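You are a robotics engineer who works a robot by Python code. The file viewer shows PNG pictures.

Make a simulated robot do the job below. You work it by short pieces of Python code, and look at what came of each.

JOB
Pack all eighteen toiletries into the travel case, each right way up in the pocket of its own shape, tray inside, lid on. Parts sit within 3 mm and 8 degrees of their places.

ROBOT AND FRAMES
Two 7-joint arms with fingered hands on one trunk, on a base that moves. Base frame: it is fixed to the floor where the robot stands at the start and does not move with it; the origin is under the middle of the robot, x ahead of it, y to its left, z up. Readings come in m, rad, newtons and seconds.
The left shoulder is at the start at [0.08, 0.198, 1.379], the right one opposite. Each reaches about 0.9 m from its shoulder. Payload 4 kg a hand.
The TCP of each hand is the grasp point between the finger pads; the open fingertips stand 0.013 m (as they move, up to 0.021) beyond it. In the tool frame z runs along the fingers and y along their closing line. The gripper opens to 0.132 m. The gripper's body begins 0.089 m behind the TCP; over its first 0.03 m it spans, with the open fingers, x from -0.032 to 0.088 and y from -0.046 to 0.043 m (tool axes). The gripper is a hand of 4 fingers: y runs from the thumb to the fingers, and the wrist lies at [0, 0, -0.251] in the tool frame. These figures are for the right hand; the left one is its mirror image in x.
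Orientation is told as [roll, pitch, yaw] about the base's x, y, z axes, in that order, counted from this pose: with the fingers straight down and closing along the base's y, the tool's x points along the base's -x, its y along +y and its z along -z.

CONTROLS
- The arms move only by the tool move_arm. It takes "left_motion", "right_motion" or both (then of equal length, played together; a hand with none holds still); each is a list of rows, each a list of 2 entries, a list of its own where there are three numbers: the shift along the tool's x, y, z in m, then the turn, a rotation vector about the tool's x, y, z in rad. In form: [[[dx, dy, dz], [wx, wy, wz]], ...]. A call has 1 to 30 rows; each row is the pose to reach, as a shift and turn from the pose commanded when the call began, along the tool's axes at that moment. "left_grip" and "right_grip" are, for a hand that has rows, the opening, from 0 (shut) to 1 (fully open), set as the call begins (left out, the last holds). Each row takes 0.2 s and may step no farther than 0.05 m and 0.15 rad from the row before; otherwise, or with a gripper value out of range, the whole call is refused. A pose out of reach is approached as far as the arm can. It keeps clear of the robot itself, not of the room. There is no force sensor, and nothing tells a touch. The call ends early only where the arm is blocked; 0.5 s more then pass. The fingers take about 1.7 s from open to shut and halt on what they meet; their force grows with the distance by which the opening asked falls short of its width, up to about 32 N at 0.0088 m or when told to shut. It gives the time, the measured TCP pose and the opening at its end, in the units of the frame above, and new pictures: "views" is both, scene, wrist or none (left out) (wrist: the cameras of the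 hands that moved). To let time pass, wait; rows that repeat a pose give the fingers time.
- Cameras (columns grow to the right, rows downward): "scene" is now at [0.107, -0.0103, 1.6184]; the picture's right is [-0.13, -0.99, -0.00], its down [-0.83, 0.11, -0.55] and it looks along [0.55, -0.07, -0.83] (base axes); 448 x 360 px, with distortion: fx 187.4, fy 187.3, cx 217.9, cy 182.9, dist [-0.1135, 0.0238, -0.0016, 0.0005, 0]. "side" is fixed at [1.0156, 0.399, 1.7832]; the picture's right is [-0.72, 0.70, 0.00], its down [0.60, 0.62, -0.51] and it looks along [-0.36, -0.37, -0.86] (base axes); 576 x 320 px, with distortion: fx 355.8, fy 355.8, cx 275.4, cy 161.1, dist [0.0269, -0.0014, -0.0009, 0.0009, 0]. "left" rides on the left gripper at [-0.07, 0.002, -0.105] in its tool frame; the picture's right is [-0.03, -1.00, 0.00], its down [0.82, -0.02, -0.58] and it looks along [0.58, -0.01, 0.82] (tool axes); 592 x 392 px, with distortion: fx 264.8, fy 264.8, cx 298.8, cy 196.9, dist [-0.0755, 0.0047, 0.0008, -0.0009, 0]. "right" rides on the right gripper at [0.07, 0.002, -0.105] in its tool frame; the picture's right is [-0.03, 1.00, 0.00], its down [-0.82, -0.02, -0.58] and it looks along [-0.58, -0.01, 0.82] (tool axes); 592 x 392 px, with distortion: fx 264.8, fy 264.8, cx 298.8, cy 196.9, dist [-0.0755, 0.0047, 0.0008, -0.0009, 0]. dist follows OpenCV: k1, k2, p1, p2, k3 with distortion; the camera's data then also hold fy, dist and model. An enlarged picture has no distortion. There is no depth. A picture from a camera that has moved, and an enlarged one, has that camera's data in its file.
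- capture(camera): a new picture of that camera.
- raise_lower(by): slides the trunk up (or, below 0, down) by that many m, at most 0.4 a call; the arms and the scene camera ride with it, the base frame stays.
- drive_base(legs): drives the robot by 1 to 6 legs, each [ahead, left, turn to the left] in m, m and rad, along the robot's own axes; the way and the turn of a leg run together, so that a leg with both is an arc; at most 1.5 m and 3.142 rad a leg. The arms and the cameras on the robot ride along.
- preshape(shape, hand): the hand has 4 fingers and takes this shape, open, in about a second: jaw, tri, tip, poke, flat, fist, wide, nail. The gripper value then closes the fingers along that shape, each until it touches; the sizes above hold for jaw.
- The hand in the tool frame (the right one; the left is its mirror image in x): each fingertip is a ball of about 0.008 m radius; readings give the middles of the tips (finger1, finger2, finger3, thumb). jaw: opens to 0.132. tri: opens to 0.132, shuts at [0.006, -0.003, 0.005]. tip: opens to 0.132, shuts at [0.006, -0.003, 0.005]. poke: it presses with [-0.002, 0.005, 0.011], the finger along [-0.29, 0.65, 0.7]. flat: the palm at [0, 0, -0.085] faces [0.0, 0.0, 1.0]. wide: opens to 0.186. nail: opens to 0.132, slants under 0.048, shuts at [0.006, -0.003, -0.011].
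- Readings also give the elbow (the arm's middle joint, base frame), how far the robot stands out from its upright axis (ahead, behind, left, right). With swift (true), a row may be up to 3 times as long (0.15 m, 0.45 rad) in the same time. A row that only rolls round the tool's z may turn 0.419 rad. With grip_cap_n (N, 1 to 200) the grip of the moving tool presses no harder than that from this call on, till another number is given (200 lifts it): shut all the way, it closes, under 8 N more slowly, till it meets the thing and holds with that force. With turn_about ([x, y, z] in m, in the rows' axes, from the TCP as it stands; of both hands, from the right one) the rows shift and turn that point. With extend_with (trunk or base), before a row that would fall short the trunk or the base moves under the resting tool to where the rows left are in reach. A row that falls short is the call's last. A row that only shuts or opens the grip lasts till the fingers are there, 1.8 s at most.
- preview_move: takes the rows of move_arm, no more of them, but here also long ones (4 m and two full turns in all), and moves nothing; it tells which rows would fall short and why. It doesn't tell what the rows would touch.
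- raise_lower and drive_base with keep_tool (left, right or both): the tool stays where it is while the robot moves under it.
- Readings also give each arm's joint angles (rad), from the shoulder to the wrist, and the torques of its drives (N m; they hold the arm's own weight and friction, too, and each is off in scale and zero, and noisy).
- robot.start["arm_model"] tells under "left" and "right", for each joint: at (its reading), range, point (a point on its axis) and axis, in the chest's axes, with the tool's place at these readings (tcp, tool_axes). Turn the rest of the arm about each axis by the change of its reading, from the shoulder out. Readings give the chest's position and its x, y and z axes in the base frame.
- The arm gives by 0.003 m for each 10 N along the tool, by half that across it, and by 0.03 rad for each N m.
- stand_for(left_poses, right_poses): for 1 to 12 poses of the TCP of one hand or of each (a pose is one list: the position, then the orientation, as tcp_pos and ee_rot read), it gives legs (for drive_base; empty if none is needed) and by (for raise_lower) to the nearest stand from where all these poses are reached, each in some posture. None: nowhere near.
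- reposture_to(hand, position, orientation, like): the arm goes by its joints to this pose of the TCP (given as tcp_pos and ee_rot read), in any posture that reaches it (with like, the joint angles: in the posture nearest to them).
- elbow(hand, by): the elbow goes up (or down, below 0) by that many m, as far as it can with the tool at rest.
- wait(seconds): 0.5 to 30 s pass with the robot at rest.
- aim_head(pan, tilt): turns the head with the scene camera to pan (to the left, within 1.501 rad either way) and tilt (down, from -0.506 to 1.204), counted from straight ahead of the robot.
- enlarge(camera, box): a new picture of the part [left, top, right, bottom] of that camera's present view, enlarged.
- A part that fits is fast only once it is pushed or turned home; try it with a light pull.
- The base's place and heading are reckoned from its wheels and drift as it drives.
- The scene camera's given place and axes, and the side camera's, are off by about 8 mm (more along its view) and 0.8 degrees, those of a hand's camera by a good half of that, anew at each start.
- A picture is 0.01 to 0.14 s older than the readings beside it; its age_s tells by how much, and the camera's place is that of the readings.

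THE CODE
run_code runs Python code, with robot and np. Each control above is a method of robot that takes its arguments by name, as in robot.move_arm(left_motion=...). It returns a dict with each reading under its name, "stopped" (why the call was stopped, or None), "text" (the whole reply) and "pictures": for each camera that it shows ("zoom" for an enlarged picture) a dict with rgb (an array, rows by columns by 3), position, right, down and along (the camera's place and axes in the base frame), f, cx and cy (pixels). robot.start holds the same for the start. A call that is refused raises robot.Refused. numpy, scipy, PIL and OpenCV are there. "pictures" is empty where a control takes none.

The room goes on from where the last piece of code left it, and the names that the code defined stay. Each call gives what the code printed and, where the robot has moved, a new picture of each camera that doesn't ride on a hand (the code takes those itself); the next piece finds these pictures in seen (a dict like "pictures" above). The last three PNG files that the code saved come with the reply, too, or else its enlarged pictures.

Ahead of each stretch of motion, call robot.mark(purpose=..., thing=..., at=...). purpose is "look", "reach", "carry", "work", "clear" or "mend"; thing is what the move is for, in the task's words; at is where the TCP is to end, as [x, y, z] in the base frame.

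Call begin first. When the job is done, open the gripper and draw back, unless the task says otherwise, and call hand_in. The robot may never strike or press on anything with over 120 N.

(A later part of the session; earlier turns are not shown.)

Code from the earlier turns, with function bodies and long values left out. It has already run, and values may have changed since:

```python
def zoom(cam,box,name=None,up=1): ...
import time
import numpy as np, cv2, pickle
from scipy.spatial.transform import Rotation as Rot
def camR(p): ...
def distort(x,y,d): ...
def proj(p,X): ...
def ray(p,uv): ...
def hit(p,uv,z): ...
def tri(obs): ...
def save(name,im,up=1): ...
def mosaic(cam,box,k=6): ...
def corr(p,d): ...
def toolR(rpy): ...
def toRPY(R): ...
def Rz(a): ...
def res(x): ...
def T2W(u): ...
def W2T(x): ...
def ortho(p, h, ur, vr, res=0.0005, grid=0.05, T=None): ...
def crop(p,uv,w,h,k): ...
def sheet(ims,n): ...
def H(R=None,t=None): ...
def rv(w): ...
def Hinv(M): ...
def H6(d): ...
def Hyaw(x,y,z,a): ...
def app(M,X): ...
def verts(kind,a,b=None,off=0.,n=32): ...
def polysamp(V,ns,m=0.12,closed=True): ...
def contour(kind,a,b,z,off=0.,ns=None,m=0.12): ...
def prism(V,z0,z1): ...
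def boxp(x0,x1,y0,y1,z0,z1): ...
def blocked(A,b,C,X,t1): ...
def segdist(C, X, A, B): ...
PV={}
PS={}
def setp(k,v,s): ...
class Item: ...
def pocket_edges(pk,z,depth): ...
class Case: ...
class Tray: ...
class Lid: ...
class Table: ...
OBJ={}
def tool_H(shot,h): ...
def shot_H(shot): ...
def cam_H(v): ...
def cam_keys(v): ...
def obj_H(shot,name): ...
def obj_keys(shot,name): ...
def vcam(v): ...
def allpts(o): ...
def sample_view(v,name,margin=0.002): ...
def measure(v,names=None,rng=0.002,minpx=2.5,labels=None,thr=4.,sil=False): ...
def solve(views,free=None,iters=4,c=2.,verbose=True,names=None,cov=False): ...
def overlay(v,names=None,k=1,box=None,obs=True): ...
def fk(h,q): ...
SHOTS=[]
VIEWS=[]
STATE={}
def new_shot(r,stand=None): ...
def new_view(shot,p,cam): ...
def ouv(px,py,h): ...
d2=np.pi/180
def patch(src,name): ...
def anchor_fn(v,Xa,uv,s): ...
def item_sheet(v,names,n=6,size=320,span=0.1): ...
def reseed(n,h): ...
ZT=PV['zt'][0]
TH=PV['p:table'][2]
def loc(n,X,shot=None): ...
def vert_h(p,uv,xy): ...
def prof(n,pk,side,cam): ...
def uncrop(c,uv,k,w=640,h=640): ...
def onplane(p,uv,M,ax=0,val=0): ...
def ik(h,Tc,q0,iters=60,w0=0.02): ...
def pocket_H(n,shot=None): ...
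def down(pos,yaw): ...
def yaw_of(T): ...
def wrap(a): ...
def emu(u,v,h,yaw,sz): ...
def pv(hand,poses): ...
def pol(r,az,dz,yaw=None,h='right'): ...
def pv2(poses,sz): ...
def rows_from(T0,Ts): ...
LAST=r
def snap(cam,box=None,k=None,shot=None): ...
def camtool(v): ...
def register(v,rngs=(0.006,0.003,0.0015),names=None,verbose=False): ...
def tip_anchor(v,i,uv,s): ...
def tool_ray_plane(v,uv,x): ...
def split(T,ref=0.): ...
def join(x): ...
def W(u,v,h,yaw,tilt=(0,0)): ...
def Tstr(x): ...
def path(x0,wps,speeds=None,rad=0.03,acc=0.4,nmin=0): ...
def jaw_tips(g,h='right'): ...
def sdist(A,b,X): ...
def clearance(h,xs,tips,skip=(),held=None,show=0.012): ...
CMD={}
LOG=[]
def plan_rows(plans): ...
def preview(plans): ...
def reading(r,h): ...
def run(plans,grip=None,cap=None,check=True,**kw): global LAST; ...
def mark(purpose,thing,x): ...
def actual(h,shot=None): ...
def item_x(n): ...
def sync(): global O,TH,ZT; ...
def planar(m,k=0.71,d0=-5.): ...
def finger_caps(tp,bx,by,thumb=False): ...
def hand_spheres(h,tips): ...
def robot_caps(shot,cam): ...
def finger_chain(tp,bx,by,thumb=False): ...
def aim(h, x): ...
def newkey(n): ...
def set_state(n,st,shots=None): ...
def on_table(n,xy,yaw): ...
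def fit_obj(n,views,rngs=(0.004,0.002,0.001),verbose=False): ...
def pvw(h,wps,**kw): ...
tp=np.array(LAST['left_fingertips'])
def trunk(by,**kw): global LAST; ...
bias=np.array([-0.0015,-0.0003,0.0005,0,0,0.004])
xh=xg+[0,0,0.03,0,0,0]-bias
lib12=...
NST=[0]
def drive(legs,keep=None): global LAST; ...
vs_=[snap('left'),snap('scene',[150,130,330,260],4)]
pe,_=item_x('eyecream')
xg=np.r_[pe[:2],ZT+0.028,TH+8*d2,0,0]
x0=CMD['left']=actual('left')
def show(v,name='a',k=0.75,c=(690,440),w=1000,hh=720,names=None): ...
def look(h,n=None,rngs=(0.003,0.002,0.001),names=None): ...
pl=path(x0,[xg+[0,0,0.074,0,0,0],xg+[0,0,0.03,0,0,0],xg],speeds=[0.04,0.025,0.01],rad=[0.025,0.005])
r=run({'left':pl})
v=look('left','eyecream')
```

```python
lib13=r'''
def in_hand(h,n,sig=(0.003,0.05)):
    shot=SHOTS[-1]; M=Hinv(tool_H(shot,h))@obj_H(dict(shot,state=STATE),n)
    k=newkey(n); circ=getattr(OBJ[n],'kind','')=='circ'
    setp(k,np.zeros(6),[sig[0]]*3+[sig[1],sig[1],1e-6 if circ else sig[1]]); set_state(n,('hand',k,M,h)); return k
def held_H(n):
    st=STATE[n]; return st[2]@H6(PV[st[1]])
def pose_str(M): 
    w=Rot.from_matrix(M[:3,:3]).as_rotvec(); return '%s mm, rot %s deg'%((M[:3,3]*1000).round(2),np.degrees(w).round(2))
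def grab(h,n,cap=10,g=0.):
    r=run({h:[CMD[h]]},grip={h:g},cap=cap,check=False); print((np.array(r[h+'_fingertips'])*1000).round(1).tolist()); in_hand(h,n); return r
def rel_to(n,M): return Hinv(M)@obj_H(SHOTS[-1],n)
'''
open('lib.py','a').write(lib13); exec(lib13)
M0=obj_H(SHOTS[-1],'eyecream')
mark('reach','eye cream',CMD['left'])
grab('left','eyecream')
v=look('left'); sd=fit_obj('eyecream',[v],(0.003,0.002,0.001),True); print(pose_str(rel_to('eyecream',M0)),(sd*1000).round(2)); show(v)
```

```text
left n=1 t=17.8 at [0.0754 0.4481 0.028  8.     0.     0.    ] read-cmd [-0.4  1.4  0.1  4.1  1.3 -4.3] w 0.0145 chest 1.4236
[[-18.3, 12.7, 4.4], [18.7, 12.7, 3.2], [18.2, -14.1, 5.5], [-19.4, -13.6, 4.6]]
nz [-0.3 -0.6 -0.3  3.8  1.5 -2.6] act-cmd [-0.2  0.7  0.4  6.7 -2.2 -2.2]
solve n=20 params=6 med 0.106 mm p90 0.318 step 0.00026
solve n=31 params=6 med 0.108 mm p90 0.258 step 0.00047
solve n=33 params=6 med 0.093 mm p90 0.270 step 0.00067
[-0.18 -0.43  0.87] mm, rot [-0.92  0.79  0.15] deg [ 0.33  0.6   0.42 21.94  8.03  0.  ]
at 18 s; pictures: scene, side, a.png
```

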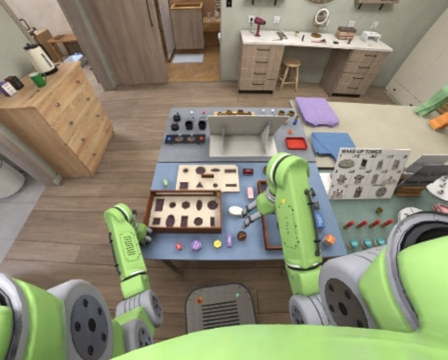

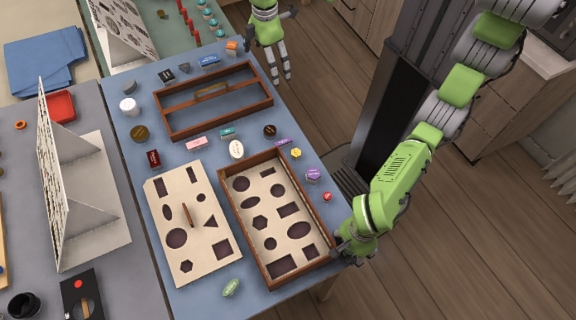

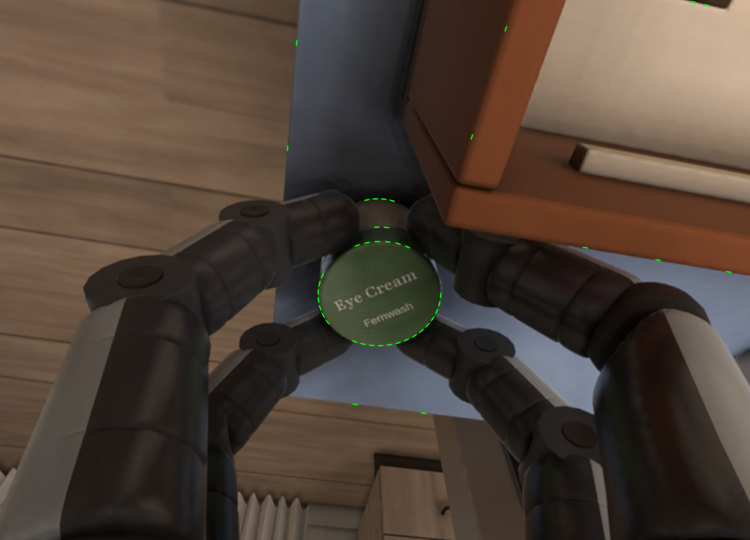

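```python
lib14=r'''
SYM={'rect':2,'ell':2,'hex':6,'tri':3,'circ':0}
def target_H(n,dz,yaw_pref,Mp=None):
    Mp=pocket_H(n) if Mp is None else Mp; Mh=held_H(n); kind=OBJ[n].kind; sym=SYM[kind]
    if n in('neroli','shadow'): sym=4
    T0=Mp@Hyaw(0,0,dz,0)@Hinv(Mh); d=wrap(yaw_pref-split(T0)[3])
    a=d if sym==0 else round(d/(2*np.pi/sym))*2*np.pi/sym
    return Mp@Hyaw(0,0,dz,a)
def place_x(h,n,dz,yaw_pref=None,level=True,tilt=None):
    yp=CMD[h][3] if yaw_pref is None else yaw_pref
    Mt=target_H(n,dz,yp); Mh=held_H(n); x=split(Mt@Hinv(Mh),yp)
    if tilt is not None: x[4:]=tilt
    x[:3]+=Mt[:3,3]-(join(x)@Mh)[:3,3]
    return x
def depth(n): return 0.011 if n in OBJ['case'].pk else 0.0085
def offset(n,shot=None):
    shot=shot or SHOTS[-1]; M=obj_H(shot,n); Mp=pocket_H(n,shot); D=Hinv(Mp)@M; sym=4 if n in('neroli','shadow') else SYM[OBJ[n].kind]
    a=np.arctan2(D[1,0],D[0,0]); a=0 if sym==0 else (a+np.pi/sym)%(2*np.pi/sym)-np.pi/sym
    d=(M[:3,3]-Mp[:3,3])@Rz(TH); z=M[:3,2]@Rz(TH)
    return 'off u %.2f v %.2f z %.2f mm yaw %.2f lean u %.2f v %.2f deg'%(*(d*1000),a/d2,z[0]/d2,z[1]/d2)
def side_snap(X,half=45,k=6,cam='side'):
    p=robot.capture(camera=cam)['pictures'][cam]; uv=proj(p,X); Hh,Ww=p['rgb'].shape[:2]; hy=half*0.9
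    return snap(cam,[max(0,uv[0]-half),max(0,uv[1]-hy),min(Ww,uv[0]+half),min(Hh,uv[1]+hy)],k)
def hover_fit(h,n,side=True,scene=False,rngs=(0.003,0.002,0.001),fresh=True):
    if fresh:
        st=STATE[n]; M=held_H(n); k=newkey(n); circ=getattr(OBJ[n],'kind','')=='circ'
        setp(k,np.zeros(6),[0.002]*3+[0.02,0.02,1e-6 if circ else 0.03]); set_state(n,('hand',k,M,h))
    v=snap(h); register(v); vs=[v]; X=obj_H(SHOTS[-1],n)[:3,3]
    if side: vs.append(side_snap(X))
    if scene: vs.append(side_snap(X,30,6,'scene')); register(vs[-1])
    k=STATE[n][1]; fit_obj(n,[v],rngs[:2])
    for it in range(2):
        for w in vs: measure(w,rng=0.0012 if it==0 else 0.0008)
        fr={k,SHOTS[-1]['nz'][h]}|{w.get('nz') for w in vs}
        sd=solve(vs,free=lambda q:q in fr,verbose=it==1,cov=True,iters=3)
    print(offset(n),'| sd',(sd[k]*1000).round(2),'n',[len(w['obs'].get(n,{'idx':[]})['idx']) for w in vs],'act-cmd',((actual(h)-CMD[h])*1000).round(1))
    return vs
def show2(vs,n,name='a',span=0.11,size=620):
    ims=[]
    for v in vs:
        p=vcam(v); Xc=app(obj_H(v['shot'],n),[0,0,0.008]); uv=proj(p,Xc); w=span/2*p['f']/np.linalg.norm(Xc-p['position'])
        b=[int(uv[0]-w),int(uv[1]-w)]; b+=[b[0]+int(2*w),b[1]+int(2*w)]
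        ims.append(cv2.resize(overlay(v,None,size/int(2*w),b),(size,size)))
    save(name,np.hstack(ims))
def up(x,d): return np.array(x)+[0,0,d,0,0,0]
def ath(x,hh): y=np.array(x); y[2]=ZT+hh; return y
'''
open('lib.py','a').write(lib14); exec(lib14)
n='eyecream';h='left'
xp=place_x(h,n,0.011+0.005,TH+5*d2,tilt=(0,0)); x0=CMD[h]
pl=path(x0,[ath(x0,0.125),ath(xp,0.125),xp],speeds=[0.035,0.045,0.025],rad=[0.022,0.03])
print(len(pl),clearance(h,pl,LAST[h+'_fingertips'],held=n))
mark('carry','eye cream',up(xp,-0.015))
run({h:pl}); vs=hover_fit(h,n); show2(vs,n)
```

```text
12 {'hand:case0': (5.4, 0), 'hand:case4': (7.7, 0), 'held:table': (8.6, 0), 'held:case6': (5.9, 11)}
left n=12 t=20.6 at [0.2576 0.3417 0.052  5.     0.     0.    ] read-cmd [-0.6 -1.   1.4  3.4  5.1 -0.1] w 0.0145 chest 1.4245
solve n=348 params=12 med 0.061 mm p90 0.163 step 0.00005
off u 0.98 v -0.51 z 17.99 mm yaw 0.00 lean u 0.22 v 0.37 deg | sd [ 0.35  0.44  0.45 16.09  8.44  0.  ] n [24, 0] act-cmd [ 0.6 -0.7  1.3  4.   6.6  2. ]
at 21 s; pictures: scene, side, a.png
```

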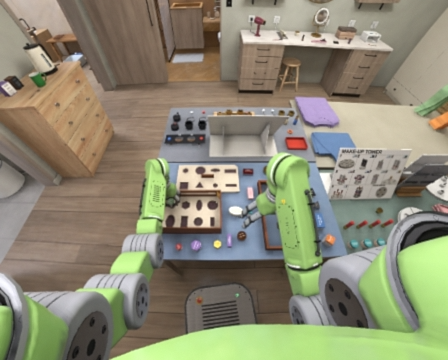

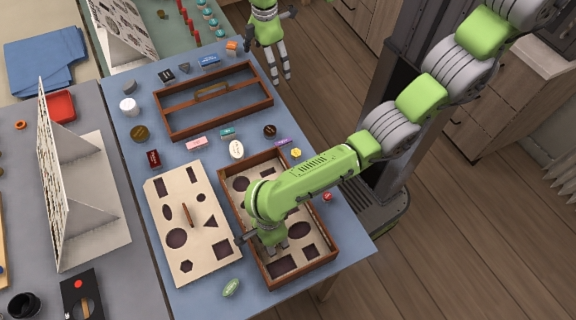

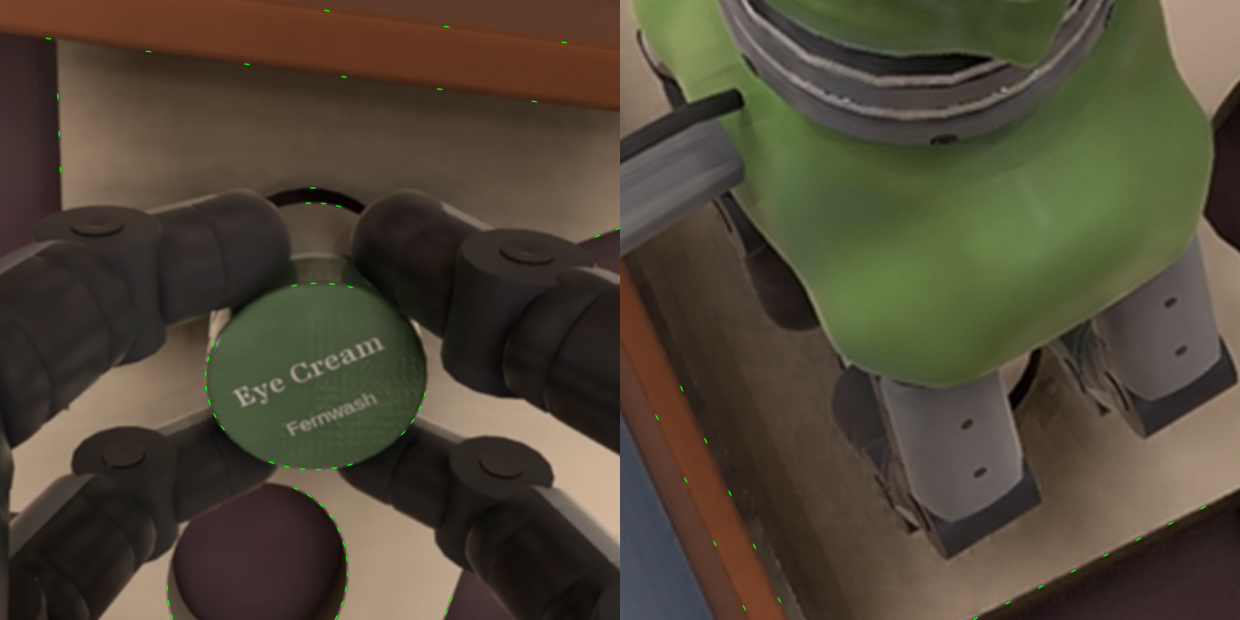

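```python
t0=time.time()
for w in VIEWS[-6:]: measure(w,rng=0.0008)
sd=solve(VIEWS,iters=3,cov=True); sync(); print(time.time()-t0)
print(offset(n),(sd[STATE[n][1]]*1000).round(2),(PV['s:eyecream']*1000).round(2))
for k in['zt','m:left','m:right']: print(k,(PV[k]*1000).round(1),(sd[k]*1000).round(1))
for w in VIEWS:
    if w['cam']=='left': print(w['shot']['i'],(PV[w['shot']['nz']['left']]*1000).round(1),(camtool(w)*1000).round(1), pose_str(Hinv(tool_H(w['shot'],'left'))@obj_H(w['shot'],n)) if w['shot']['i']>6 else '')
save('a',np.zeros((8,8,3)))
```

```text
solve n=13846 params=355 med 0.094 mm p90 0.323 step 0.00022
4.354566812515259
off u 0.97 v -0.50 z 17.96 mm yaw 0.00 lean u 0.22 v 0.38 deg [ 0.72  0.73  0.87 16.13  8.6   0.  ] [33.5  34.   31.51  0.05]
zt [820.1] [0.8]
m:left [-3.9  2.4  2.7 -1.  -6.4 -5.6] [0.6 0.7 0.8 0.7 1.2 1.4]
m:right [-1.9 -2.9 -7.2  4.9 -3.4 -5.1] [0.6 0.7 0.8 1.2 1.5 1.8]
1 [ 0.4 -0.2  0.3 -1.5 -1.9  0. ] [ 1.1 -0.6  2.2  0.7 -1.7 -1.1] 
2 [ 0.3  0.4 -0.1  0.3 -1.8 -0.4] [-0.1  0.6  0.3  2.  -0.5 -0.9] 
3 [ 0.1 -0.1 -0.6  0.6 -1.  -0.8] [ 0.9  1.   0.8  0.7  0.1 -0.4] 
5 [-0.7 -0.1  0.5 -0.4  1.3  0.8] [ 0.6 -1.   0.5  3.1 -1.8 -0.7] 
6 [ 0.5  0.3  0.2 -0.2  1.3  0.7] [ 1.2  1.2  0.8 -1.1 -1.6  0.6] 
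7 [-0.1 -0.3 -0.2  0.8  0.   0. ] [ 1.1  0.5 -0.2 -1.1 -0.   1.4] [-0.64 -0.22 28.57] mm, rot [ -14.85 -179.15   -0.08] deg
8 [ 0.  -0.3 -0.4  1.1  0.3 -0.2] [ 1.1  0.4 -0.1 -1.8  0.1  1.5] [-0.31 -0.83 27.64] mm, rot [ -14.8  -178.59   -0.54] deg
9 [-0.6  0.5  0.2 -1.   1.8 -0.2] [-0.2 -1.4  0.4 -0.   1.  -1. ] [-0.57 -1.22 26.88] mm, rot [ -14.86 -179.23   -1.09] deg
at 21 s; pictures: a.png
```

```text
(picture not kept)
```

```python
def nudge(h,du,dv,dz,dyaw=0.):
    return CMD[h]+np.r_[Rz(TH)@np.array([du,dv,dz])/1000,dyaw*d2,0,0]
run({h:path(CMD[h],[nudge(h,-0.75,0.5,-5)],0.004)}); vs=hover_fit(h,n,side=False); print(pose_str(held_H(n))); show2(vs,n)
```

```text
left n=2 t=21.5 at [0.2573 0.3424 0.0472 5.1    0.     0.    ] read-cmd [-0.4 -0.1  0.5  3.4  2.7 -1.6] w 0.0144 chest 1.4245
solve n=158 params=12 med 0.058 mm p90 0.214 step 0.00010
off u -0.23 v 0.12 z 12.41 mm yaw 0.00 lean u 0.26 v 0.40 deg | sd [ 0.35  0.44  0.43 16.02  8.29  0.  ] n [25] act-cmd [-0.5 -0.5  0.6  4.   4.9  0.2]
[-0.64 -1.11 26.81] mm, rot [ -14.85 -179.11   -0.99] deg
at 21 s; pictures: scene, side, a.png
```

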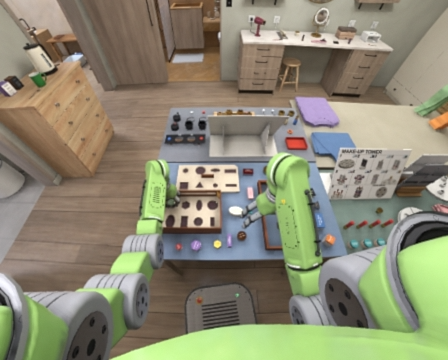

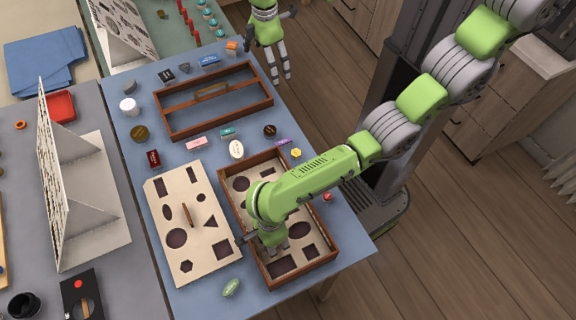

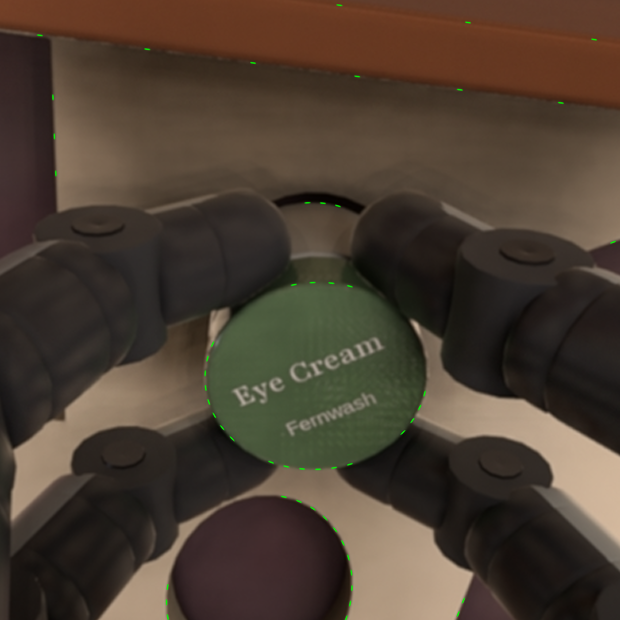

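```python
run({h:path(CMD[h],[nudge(h,0.25,-0.1,-11)],0.004)}); vs=hover_fit(h,n,side=False); print(pose_str(held_H(n))); show2(vs,n)
```

```text
left n=3 t=22.5 at [0.2575 0.3423 0.0362 5.1    0.     0.    ] read-cmd [ 0.9  1.5  0.3  3.4  2.7 -1.6] w 0.0131 chest 1.4245
solve n=122 params=12 med 0.075 mm p90 0.193 step 0.00014
off u 0.26 v 0.30 z 2.07 mm yaw 0.00 lean u 0.04 v 1.06 deg | sd [ 0.7   0.44  0.6  16.3  13.19  0.  ] n [25] act-cmd [-0.5 -0.3  1.1  4.4  3.2  0.2]
[-0.95 -1.05 26.65] mm, rot [ -14.86 -179.19   -1.9 ] deg
at 22 s; pictures: scene, side, a.png
```

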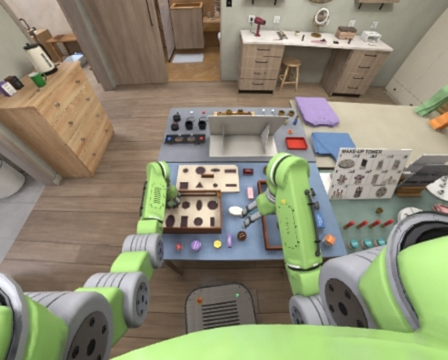

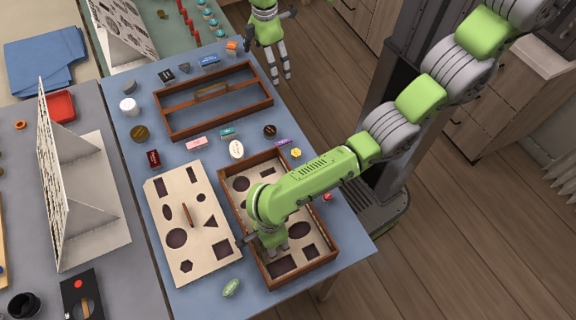

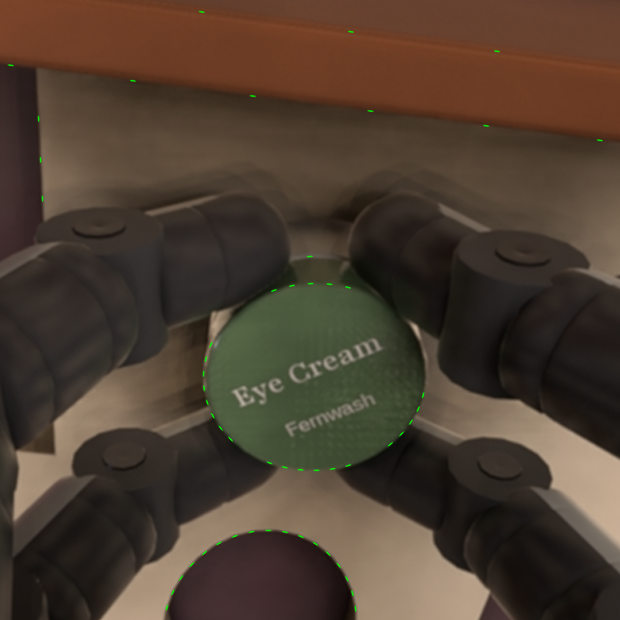

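```python
lib15=r'''
def seat(n,shots=None):
    o='case' if n in OBJ['case'].pk else 'tray'; shot=SHOTS[-1]
    Mt=target_H(n,0,CMD[STATE[n][3]][3]) if STATE[n][0]=='hand' else obj_H(shot,n)
    k=newkey(n); circ=OBJ[n].kind=='circ'
    setp(k,np.zeros(6),[0.0007,0.0007,0.002,0.03,0.03,1e-6 if circ else 0.02]); set_state(n,('on',k,Hinv(obj_H(shot,o))@Mt,o))
def release(h,n,g,thing=None):
    mark('clear',thing or n,up(CMD[h],0.08)); r=run({h:[CMD[h]]},grip={h:g},check=False); print((np.array(r[h+'_fingertips'])*1000).round(1).tolist()); seat(n)
def jaw_tips(g,h='right'):
    y=0.008+0.066*g; z=0.005; s=1 if h=='right' else -1
    return np.array([[0.018*s,y,z],[-0.018*s,y,z],[-0.018*s,-y,z],[0.018*s,-y,z]])
def tipsy(y,h): return jaw_tips((y-0.008)/0.066,h)
def grasp_x(n,hb,yaw,off=(0,0),tilt=(0,0),tz=0.0045,tc=(0,0)):
    # ball centres at height hb over the item's foot; yaw in table degrees; off in item axes; tc = tool xy of the pinch centre
    M=obj_H(dict(SHOTS[-1],state=STATE),n); x=np.r_[0,0,0,TH+yaw*d2,tilt]
    x[:3]=app(M,[off[0],off[1],hb])-join(x)[:3,:3]@[tc[0],tc[1],tz]; return x
def iyaw(n): return wrap(item_x(n)[1]-TH)/d2
def virt_place(n,xg,dz,yaw_pref):
    Mh=Hinv(join(xg))@obj_H(dict(SHOTS[-1],state=STATE),n); st=STATE[n]; setp('tmp',np.zeros(6),1); STATE[n]=('hand','tmp',Mh,'left')
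    x=split(target_H(n,dz,TH+yaw_pref*d2)@Hinv(Mh),TH+yaw_pref*d2); STATE[n]=st; return x
def tl(ang,toward):
    # tilt vector: the wrist leans by ang degrees toward the table direction 'toward' (degrees from u)
    a=TH+toward*d2; return np.array([-np.sin(a),np.cos(a)])*ang*d2
'''
open('lib.py','a').write(lib15); exec(lib15)
release(h,n,0.30,'eye cream')
v=look(h); fit_obj(n,[v],(0.002,0.001)); print(offset(n))
n='salts'
for yaw,yp in[(iyaw(n)-30,-30),(iyaw(n)-30,30),(iyaw(n)+30,30)]:
  for t in[0,6]:
    xg=grasp_x(n,0.031,yaw,tilt=tl(t,180+yaw-yp)); xp=virt_place(n,xg,0.0015,yp)
    print(round(yaw),yp,t,'pick',clearance(h,[xg],tipsy(0.031,h),[n],show=0.008),'place',clearance(h,[xp],tipsy(0.026,h),[n],show=0.008))
show(v,k=0.5)
```

```text
left n=1 t=24.0 at [0.2575 0.3423 0.0362 5.1    0.     0.    ] read-cmd [ 1.   1.8  0.5  3.4  2.7 -1.6] w 0.0399 chest 1.4245
[[-18.0, 27.4, 5.1], [18.6, 27.5, 5.5], [18.0, -27.9, 5.3], [-19.1, -28.3, 4.8]]
nz [ 1.  -2.5 -1.  -5.4  0.1  1.3] act-cmd [-0.5 -0.4  1.5  2.1  7.9 -2.7]
off u -0.11 v 0.00 z -0.36 mm yaw 0.00 lean u -0.13 v 0.29 deg
-18 -30 0 pick {} place {'hand:eyecream': (7.3, 0), 'hand:case1': (-0.4, 0), 'hand:case5': (-2.1, 0)}
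-18 -30 6 pick {} place {'hand:eyecream': (7.3, 0), 'hand:case1': (4.0, 0), 'hand:case5': (0.2, 0)}
-18 30 0 pick {} place {'hand:eyecream': (7.2, 0), 'hand:case1': (-0.2, 0), 'hand:case5': (1.3, 0)}
-18 30 6 pick {} place {'hand:eyecream': (7.0, 0), 'hand:case1': (5.0, 0), 'hand:case5': (4.2, 0)}
42 30 0 pick {'hand:case0': (1.6, 0)} place {'hand:eyecream': (7.2, 0), 'hand:case1': (-0.2, 0), 'hand:case5': (1.3, 0)}
42 30 6 pick {} place {'hand:eyecream': (7.0, 0), 'hand:case1': (5.0, 0), 'hand:case5': (4.2, 0)}
at 24 s; pictures: scene, side, a.png
```

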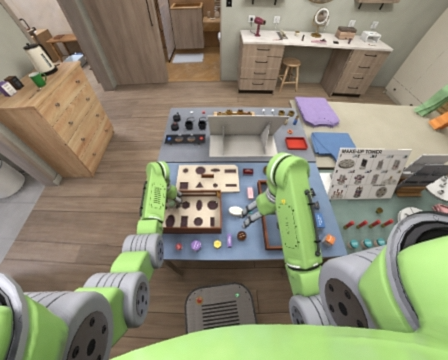

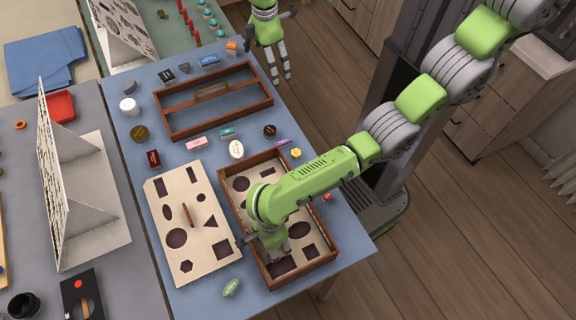

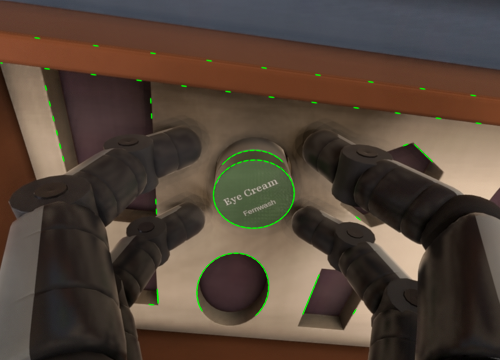

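```python
lib16=r'''
def reach(h,n,xg,g,thing,hz=0.11,via=(),tips=None,stop=0.0,minc=2.0,above=0.035,go=True,skip=()):
    x0=CMD[h].copy(); xg=np.array(xg); xg[3]=xg[3]
    wps=[ath(x0,max(hz,x0[2]-ZT))] if x0[2]<ZT+hz-0.003 else []
    sp=[0.03]*len(wps); rd=[0.025]*len(wps)
    for w in via: wps.append(w); sp.append(0.045); rd.append(0.06)
    if hz-(xg[2]-ZT)>above+0.01: wps.append(ath(xg,hz)); sp.append(0.045); rd.append(0.025)
    wps.append(up(xg,above)); sp.append(0.03)
    if stop<above: rd.append(0.004); wps.append(up(xg,stop)); sp.append(0.012)
    pl=path(x0,wps,sp,rd); tp=jaw_tips(g,h) if tips is None else tips
    c=clearance(h,pl,tp,skip,show=0.008); print('rows',len(pl),c)
    if not go: print(preview({h:pl[np.unique(np.linspace(0,len(pl)-1,min(30,len(pl))).round().astype(int))]})); return pl
    if c and min(v[0] for v in c.values())<minc: raise RuntimeError('clearance')
    mark('reach',thing,xg); r=run_long(h,pl,grip={h:g}); print((np.array(r[h+'_fingertips'])*1000).round(1).tolist()); return r
def run_long(h,pl,**kw):
    if len(pl)<=30: return run({h:pl},**kw)
    raise RuntimeError('too many rows %d'%len(pl))
def carry(h,n,xp,thing,hz=0.125,via=(),minc=1.5,go=True,lift=0.03):
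    x0=CMD[h].copy(); wps=[ath(x0,hz)]+list(via)+[ath(xp,hz),xp]
    pl=path(x0,wps,[lift]+[0.045]*(len(via)+1)+[0.022],[0.022]+[0.06]*len(via)+[0.025])
    c=clearance(h,pl,LAST[h+'_fingertips'],held=n,show=0.008); print('rows',len(pl),c)
    if not go: print(preview({h:pl})); return pl
    if c and min([v[0] for k,v in c.items() if v[1]>0]+[99])<minc: raise RuntimeError('clearance')
    mark('carry',thing,up(xp,-0.013)); return run_long(h,pl)
def pre_grasp(h,n):
    # picture at the grasp pose; is the item where the model has it?
    v=look(h,n); measure(v,[n],rng=0.0015); ob=v['obs'].get(n); idx=sample_view(v,n)[0]
    solve([v],free=lambda q:q==SHOTS[-1]['nz'][h],verbose=False,iters=2)
    good=0 if ob is None else int((np.abs(ob['r']*ob['mm'])<0.5).sum()); print('item edges fit %d of %d'%(good,len(idx)))
    return v,good>=max(8,0.6*len(idx))
def after_grab(h,n,M0):
    v=look(h); sd=fit_obj(n,[v],(0.003,0.002,0.001)); print('moved by',pose_str(rel_to(n,M0)),(sd*1000).round(1)); return v
'''
open('lib.py','a').write(lib16); exec(lib16)
n='salts'; yaw=iyaw(n)+30
xg=grasp_x(n,0.030,yaw,tilt=tl(6,180+yaw-30))
reach(h,n,xg,0.35,'bath salts')
v,ok=pre_grasp(h,n)
if ok:
    M0=obj_H(SHOTS[-1],n); grab(h,n); v=after_grab(h,n,M0)
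show(v,k=0.6)
```

```text
rows 13 {'hand:salts': (7.7, 10), 'hand:case0': (7.7, 12)}
left n=13 t=27.0 at [ 0.0534  0.2084  0.0345 42.09   -0.64   -5.97  ] read-cmd [-0.1 -0.1 -0.5 -4.7 -2.9  1.9] w 0.0456 chest 1.4255
[[-18.2, 30.8, 4.8], [18.4, 30.7, 4.1], [17.6, -30.5, 5.1], [-19.5, -30.9, 5.0]]
nz [ 0.5  0.2 -0.7 -0.6 -0.8 -1.1] act-cmd [-0.7 -0.2  0.1 -3.6 -2.1  1.4] item in tool [ 2.   1.5 34.5]
item edges fit 42 of 48
left n=1 t=28.5 at [ 0.0534  0.2084  0.0345 42.09   -0.64   -5.97  ] read-cmd [-0.1 -0.  -0.3 -4.8 -3.  -0.4] w 0.0212 chest 1.4255
[[-17.6, 19.8, 4.4], [17.7, 20.3, 4.9], [18.3, -19.6, 5.0], [-19.3, -18.0, 5.6]]
nz [ 0.6  0.2 -0.7 -1.6  2.  -0.1] act-cmd [-0.7 -0.1  0.3 -4.6 -2.4  2.1]
moved by [-0.92  0.28  0.64] mm, rot [-1.15  0.95  1.48] deg [ 0.4  0.7  0.4 21.6 14.2 15.4]
at 29 s; pictures: scene, side, a.png
```

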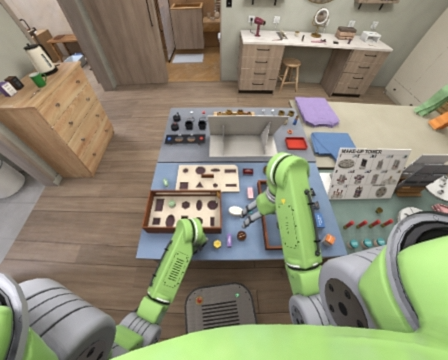

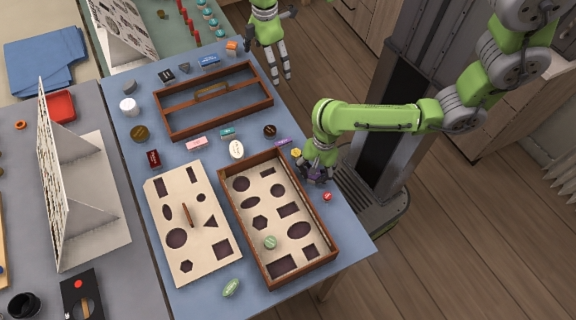

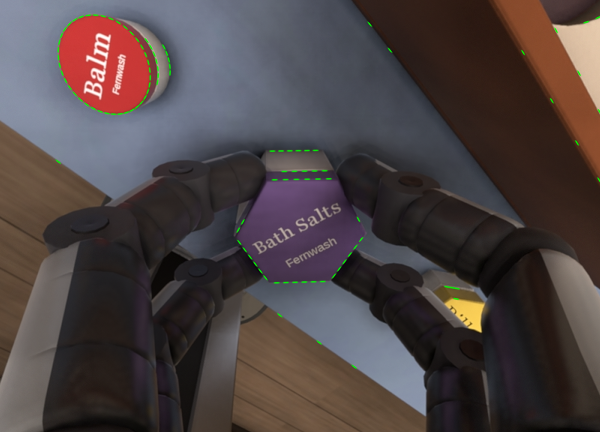

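```python
lib17=r'''
def after_grab(h,n,M0,scene=False):
    k=STATE[n][1]; PS[k][3:5]=0.015
    v=look(h); fit_obj(n,[v],(0.003,0.002)); vs=[v,side_snap(obj_H(SHOTS[-1],n)[:3,3])]
    if scene: vs.append(side_snap(obj_H(SHOTS[-1],n)[:3,3],30,6,'scene')); register(vs[-1])
    sd=fit_obj(n,vs,(0.0012,0.0008)); print('moved by',pose_str(rel_to(n,M0)),(sd*1000).round(1),'n',[len(w['obs'].get(n,{'idx':[]})['idx']) for w in vs]); return vs
'''
open('lib.py','a').write(lib17); exec(lib17)
vs=after_grab(h,n,M0,scene=True); show2(vs,n,'b',size=420,span=0.09)
xp=place_x(h,n,0.011+0.003,TH+30*d2); print(Tstr(xp))
carry(h,n,xp,'bath salts')
vs=hover_fit(h,n,scene=True); print(pose_str(held_H(n))); show2(vs,n,size=420,span=0.09)
```

```text
nz [ 0.6  0.2 -0.7 -1.5  2.  -0.1] act-cmd [-0.7 -0.1  0.3 -4.7 -2.4  2.1]
moved by [-0.79  0.52  0.66] mm, rot [-0.68  0.73  1.45] deg [ 0.3  0.3  0.4  9.8  7.9 12.6] n [38, 8, 0]
[ 0.2571  0.2726  0.0566 28.35   -1.72   -6.41  ]
rows 12 {'held:case6': (4.3, 11)}
left n=12 t=31.4 at [ 0.2571  0.2726  0.0566 28.35   -1.72   -6.41  ] read-cmd [ 0.2 -0.2  1.3  6.  -0.1  0.5] w 0.0211 chest 1.4253
solve n=831 params=18 med 0.092 mm p90 0.271 step 0.00012
off u -0.16 v -0.55 z 15.31 mm yaw -0.17 lean u -0.61 v -0.21 deg | sd [ 0.26  0.43  0.26 12.69  8.43 11.05] n [37, 14, 6] act-cmd [-0.5 -0.5  1.1  3.3  0.9  2.2]
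[ 2.04  2.17 33.78] mm, rot [  43.06 -168.84    1.94] deg
at 31 s; pictures: scene, side, b.png, a.png
```

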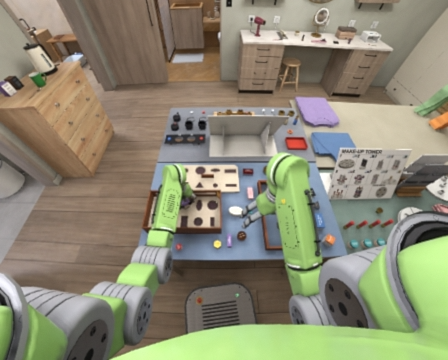

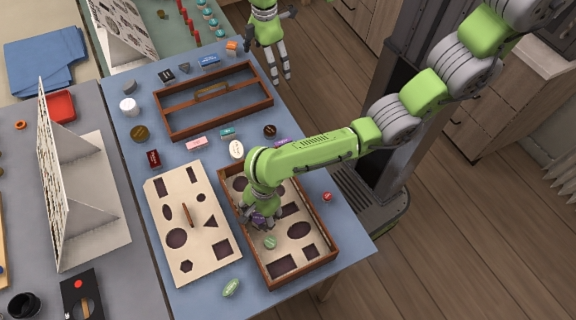

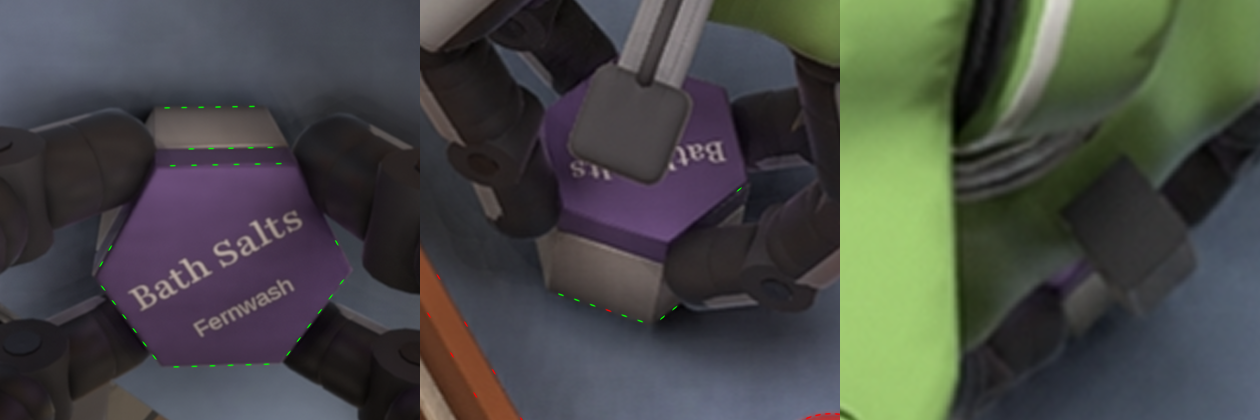

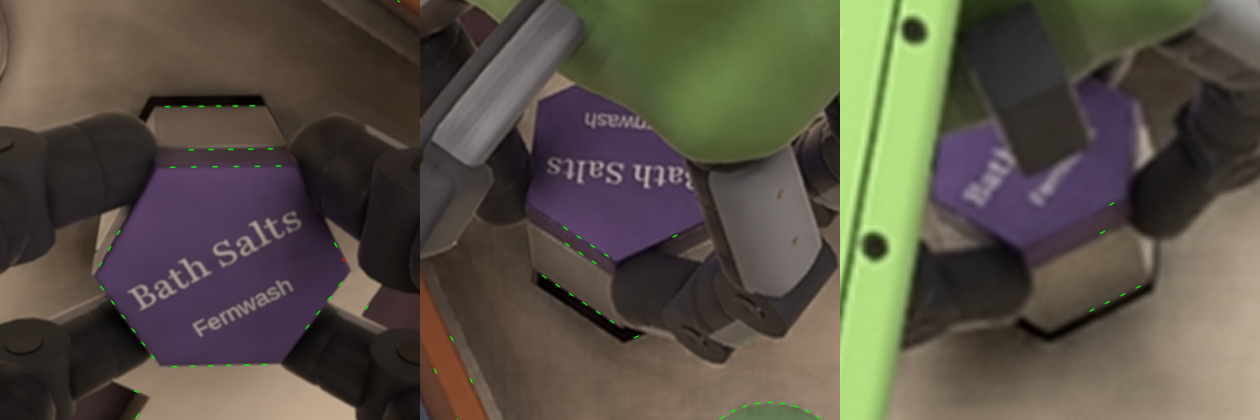

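```python
lib18=r'''
def correction(h,n,dz,lean=False,Mt=None):
    # command that brings the held thing's foot to dz over its pocket floor
    sh=SHOTS[-1]; xa=actual(h); Mh=held_H(n)
    if Mt is None: Mt=target_H(n,dz,xa[3])
    x=split(Mt@Hinv(Mh),xa[3])
    if not lean: x[4:]=xa[4:]
    x[:3]+=Mt[:3,3]-(join(x)@Mh)[:3,3]
    return CMD[h]+x-xa
def insert(h,n,zend=0.0012,lean=False,extra=(0,0),check=True):
    z0=(Hinv(pocket_H(n))@obj_H(SHOTS[-1],n))[2,3]; e=np.r_[Rz(TH)@[extra[0]/1000,extra[1]/1000,0],0,0,0]
    z1=max(min(z0-0.001,depth(n)+0.002),depth(n)+0.0012)
    x1=correction(h,n,z1,lean)+e; x2=correction(h,n,zend,lean)+e
    k=int(np.ceil((z1-zend)/0.0035)); pl=np.array([x1]+[x1+(x2-x1)*t for t in np.linspace(0,1,k+1)[1:]])
    c=clearance(h,pl,LAST[h+'_fingertips'],[n],show=0.004); print('insert',c)
    M=held_H(n); run({h:pl})
    if check:
        vs=hover_fit(h,n,side=False); D=Hinv(M)@held_H(n); print('slip',pose_str(D))
        z=(Hinv(pocket_H(n))@obj_H(SHOTS[-1],n))[2,3]; return vs,bool(z<zend+0.0022 and np.linalg.norm(D[:3,3])<0.0015)
def seated(h,n):
    v=look(h); vs=[v,side_snap(obj_H(SHOTS[-1],n)[:3,3])]; fit_obj(n,vs,(0.002,0.001)); print('SEATED?',n,offset(n),[len(w['obs'].get(n,{'idx':[]})['idx']) for w in vs]); return vs
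'''
open('lib.py','a').write(lib18); exec(lib18)
vs,ok=insert(h,n)
if ok: release(h,n,0.27,'bath salts'); vs=seated(h,n)
show2(vs,n,size=420)
```

```text
insert {}
left n=5 t=32.7 at [ 0.2573  0.2732  0.0425 28.53   -1.72   -6.41  ] read-cmd [ 0.2  0.2  0.6  2.9 -0.1  0.5] w 0.0211 chest 1.4253
solve n=196 params=12 med 0.102 mm p90 0.292 step 0.00008
off u 0.08 v 0.41 z 1.26 mm yaw 0.10 lean u -1.75 v -0.51 deg | sd [ 0.52  0.54  0.47 14.43 12.34 12.88] n [33] act-cmd [-1.3 -0.2  0.5  0.3  0.7  0.1]
slip [0.91 0.32 0.59] mm, rot [ 0.28 -1.02  0.27] deg
left n=1 t=33.9 at [ 0.2573  0.2732  0.0425 28.53   -1.72   -6.41  ] read-cmd [-0.  -0.1  1.1  2.9  0.  -0.5] w 0.0353 chest 1.4246
[[-18.6, 27.8, 5.5], [17.9, 26.2, 6.1], [17.8, -26.2, 4.6], [-19.3, -25.8, 5.4]]
nz [ 1.5 -0.2 -0.  -1.   0.   3.1] act-cmd [-1.4 -0.5  1.  -0.2  1.  -0.3]
SEATED? salts off u 0.51 v 0.32 z 0.92 mm yaw 0.28 lean u -1.17 v -0.19 deg [42, 18]
at 34 s; pictures: scene, side, a.png
```

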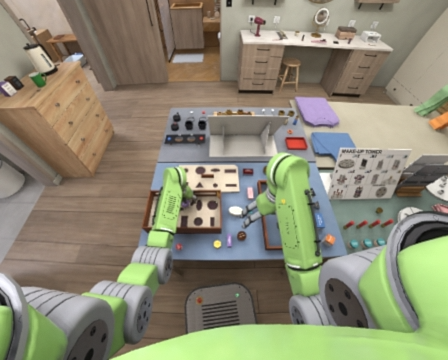

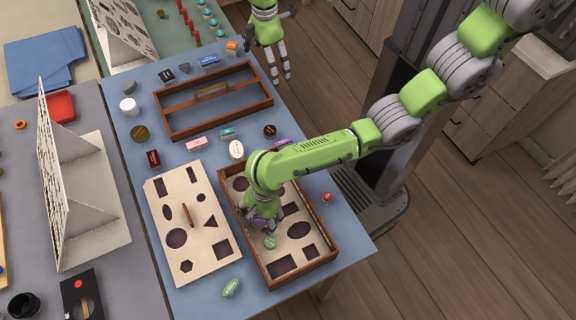

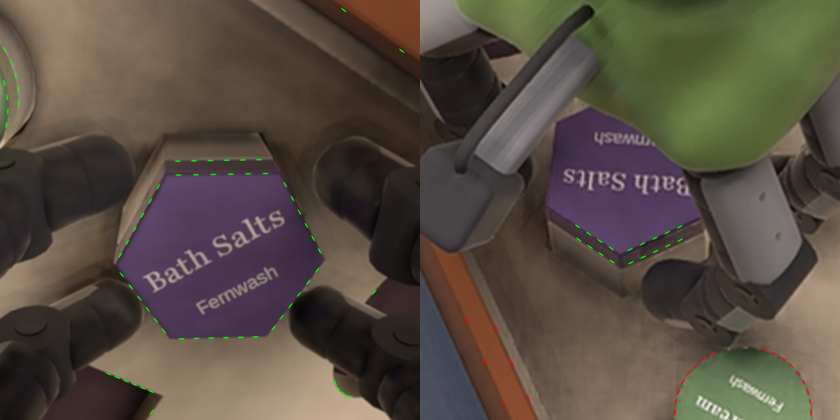

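```python
n='balm'; xg=grasp_x(n,0.019,0)
x0=CMD[h]; pl=path(x0,[ath(x0,0.112),ath(xg,0.112)],[0.03,0.045],0.02); print(len(pl),clearance(h,pl,LAST[h+'_fingertips'],['salts'],show=0.006))
mark('reach','balm',xg); run({h:pl})
def preshape(h,shape):
    global LAST
    r=robot.preshape(shape=shape,hand=h); LAST=r; new_shot(r); print(r['stopped'],r[h+'_width'],(np.array(r[h+'_fingertips'])*1000).round(1).tolist())
preshape(h,'tip')
v=look(h,'balm'); vs=[side_snap(pocket_H('salts')[:3,3]+[0,0,0.02]),side_snap(pocket_H('salts')[:3,3]+[0,0,0.02],30,6,'scene')]; register(vs[1])
for m in['salts','eyecream']: fit_obj(m,vs,(0.0015,0.001)); print(m,offset(m))
show(v,k=0.6,w=1300,hh=900,c=(660,470))
```

```text
9 {'hand:case5': (4.9, 0)}
left n=9 t=36.2 at [0.0503 0.2859 0.112  0.     0.     0.    ] read-cmd [-1.4  0.3  0.1 -2.6 -1.6 -1.6] w 0.0356 chest 1.4238
None 0.1253 [[-18.2, 73.1, 6.5], [17.8, 72.6, 6.0], [18.1, -73.0, 6.7], [-17.6, -73.9, 6.1]]
nz [ 0.1 -0.6 -0.5 -1.6 -2.   2.6] act-cmd [-1.6 -0.2  0.5 -1.2  0.3 -4.3] item in tool [ -1.    0.5 112.5]
salts off u -0.35 v -0.00 z -0.02 mm yaw -0.18 lean u -0.19 v -0.31 deg
eyecream off u 0.00 v 0.29 z -0.64 mm yaw 0.00 lean u -0.52 v -0.32 deg
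at 37 s; pictures: scene, side, a.png
```

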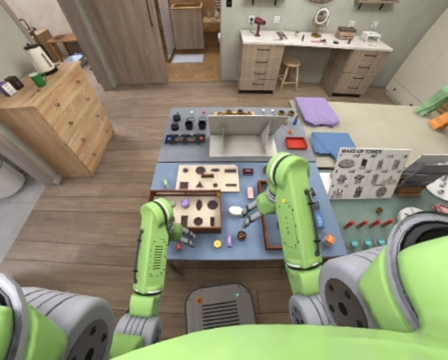

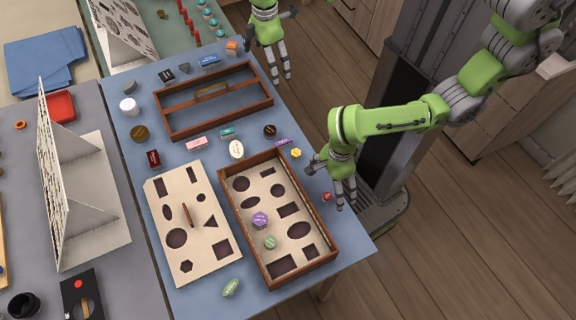

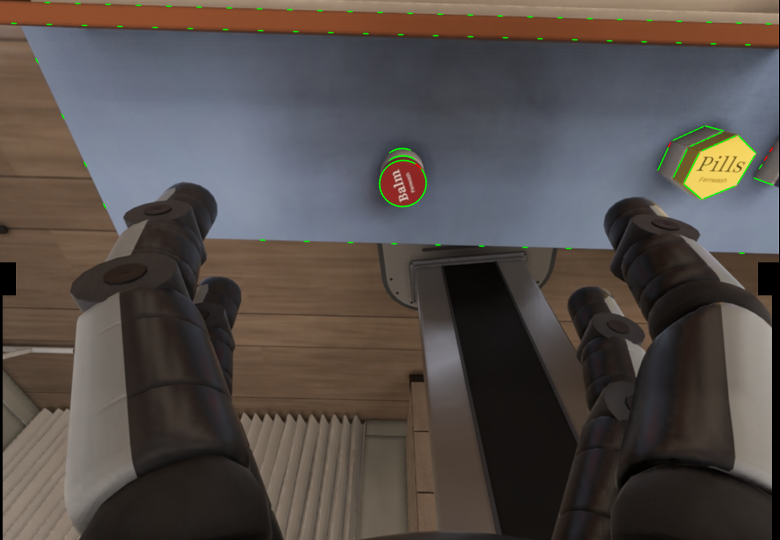

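```python
pl=path(CMD[h],[up(xg,0.035)],0.012,nmin=8)
r=run({h:pl},grip={h:0.32},cap=10); print((np.array(r[h+'_fingertips'])*1000).round(1).tolist())
v=look(h,'balm'); show(v,k=0.7,w=1300,hh=800,c=(660,500))
```

```text
left n=8 t=39.2 at [0.0503 0.2859 0.0585 0.     0.     0.    ] read-cmd [-0.5  0.9  0.7  1.4  0.   0. ] w 0.0417 chest 1.4238
[[-17.6, 25.5, 5.6], [18.5, 26.3, 5.3], [18.4, -25.3, 5.2], [-17.6, -30.3, 4.5]]
nz [-0.1 -1.2 -0.2 -1.8  3.4  5.8] act-cmd [-0.7 -0.3  1.  -4.4  2.8  2.7] item in tool [-0.8  0.4 59.5]
at 39 s; pictures: scene, side, a.png
```

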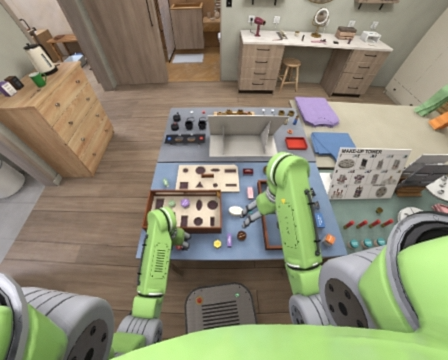

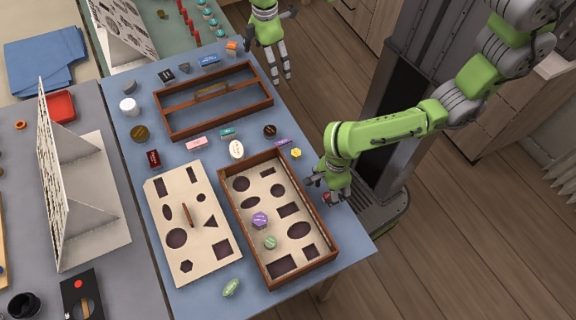

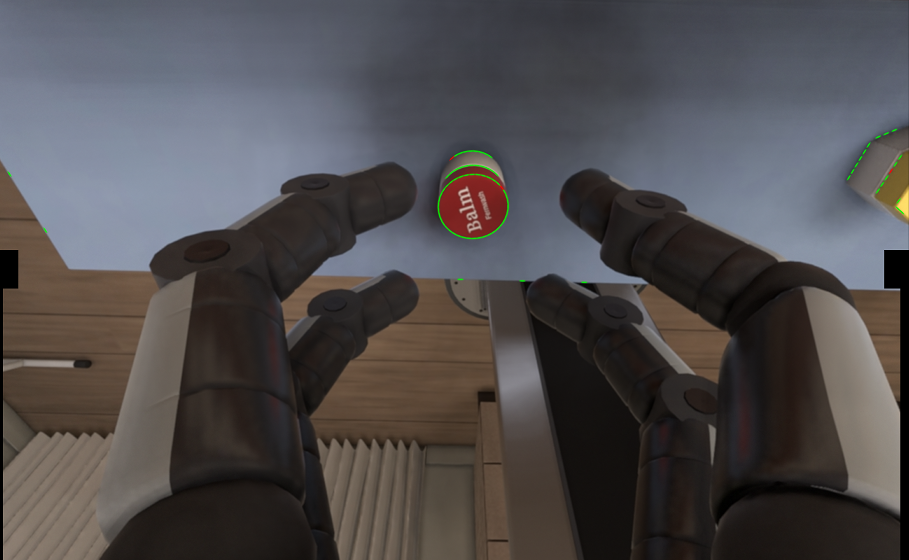

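```python
xg=grasp_x(n,0.0195,0,tc=(-0.018,-0.001),tz=0.005); xa=aim(h,xg); xa[3:]=CMD[h][3:]
pl=path(CMD[h],[up(xa,0.022),xa],[0.015,0.008],0.008); print(len(pl),clearance(h,pl,LAST[h+'_fingertips']))
mark('reach','balm',xg); run({h:pl})
v,ok=pre_grasp(h,n); vs=[v]
if ok:
    M0=obj_H(SHOTS[-1],n); grab(h,n,cap=8); vs=after_grab(h,n,M0)
show2(vs,n,size=500)
```

```text
5 {'hand:table': (9.9, 4), 'hand:balm': (6.2, 3)}
left n=5 t=40.7 at [0.0329 0.2875 0.0235 0.     0.     0.    ] read-cmd [ 0.3  1.1 -0.8  1.4  0.   0. ] w 0.0420 chest 1.4238
nz [ 0.7 -0.6 -1.  -1.2 -7.7 -1.7] act-cmd [-0.7  0.7  0.2  3.1 -1.2 -7.7] item in tool [-18.   -2.1  23.9]
item edges fit 53 of 56
left n=1 t=42.0 at [0.0329 0.2875 0.0235 0.     0.     0.    ] read-cmd [ 0.2  1.3 -0.7  1.4 -0.6 -1.9] w 0.0206 chest 1.4237
[[-18.7, 21.1, 4.8], [18.1, 14.2, 5.1], [18.9, -13.9, 4.9], [-18.2, -19.9, 4.3]]
nz [ 1.2  0.  -0.9  0.8  0.2  1. ] act-cmd [-1.   1.6  0.2  0.3 -1.3 -1.4]
moved by [-0.04  2.78  0.73] mm, rot [-0.08  0.42 -0.06] deg [ 0.2  0.2  0.4 10.   5.6  0. ] n [52, 42]
at 42 s; pictures: scene, side, a.png
```

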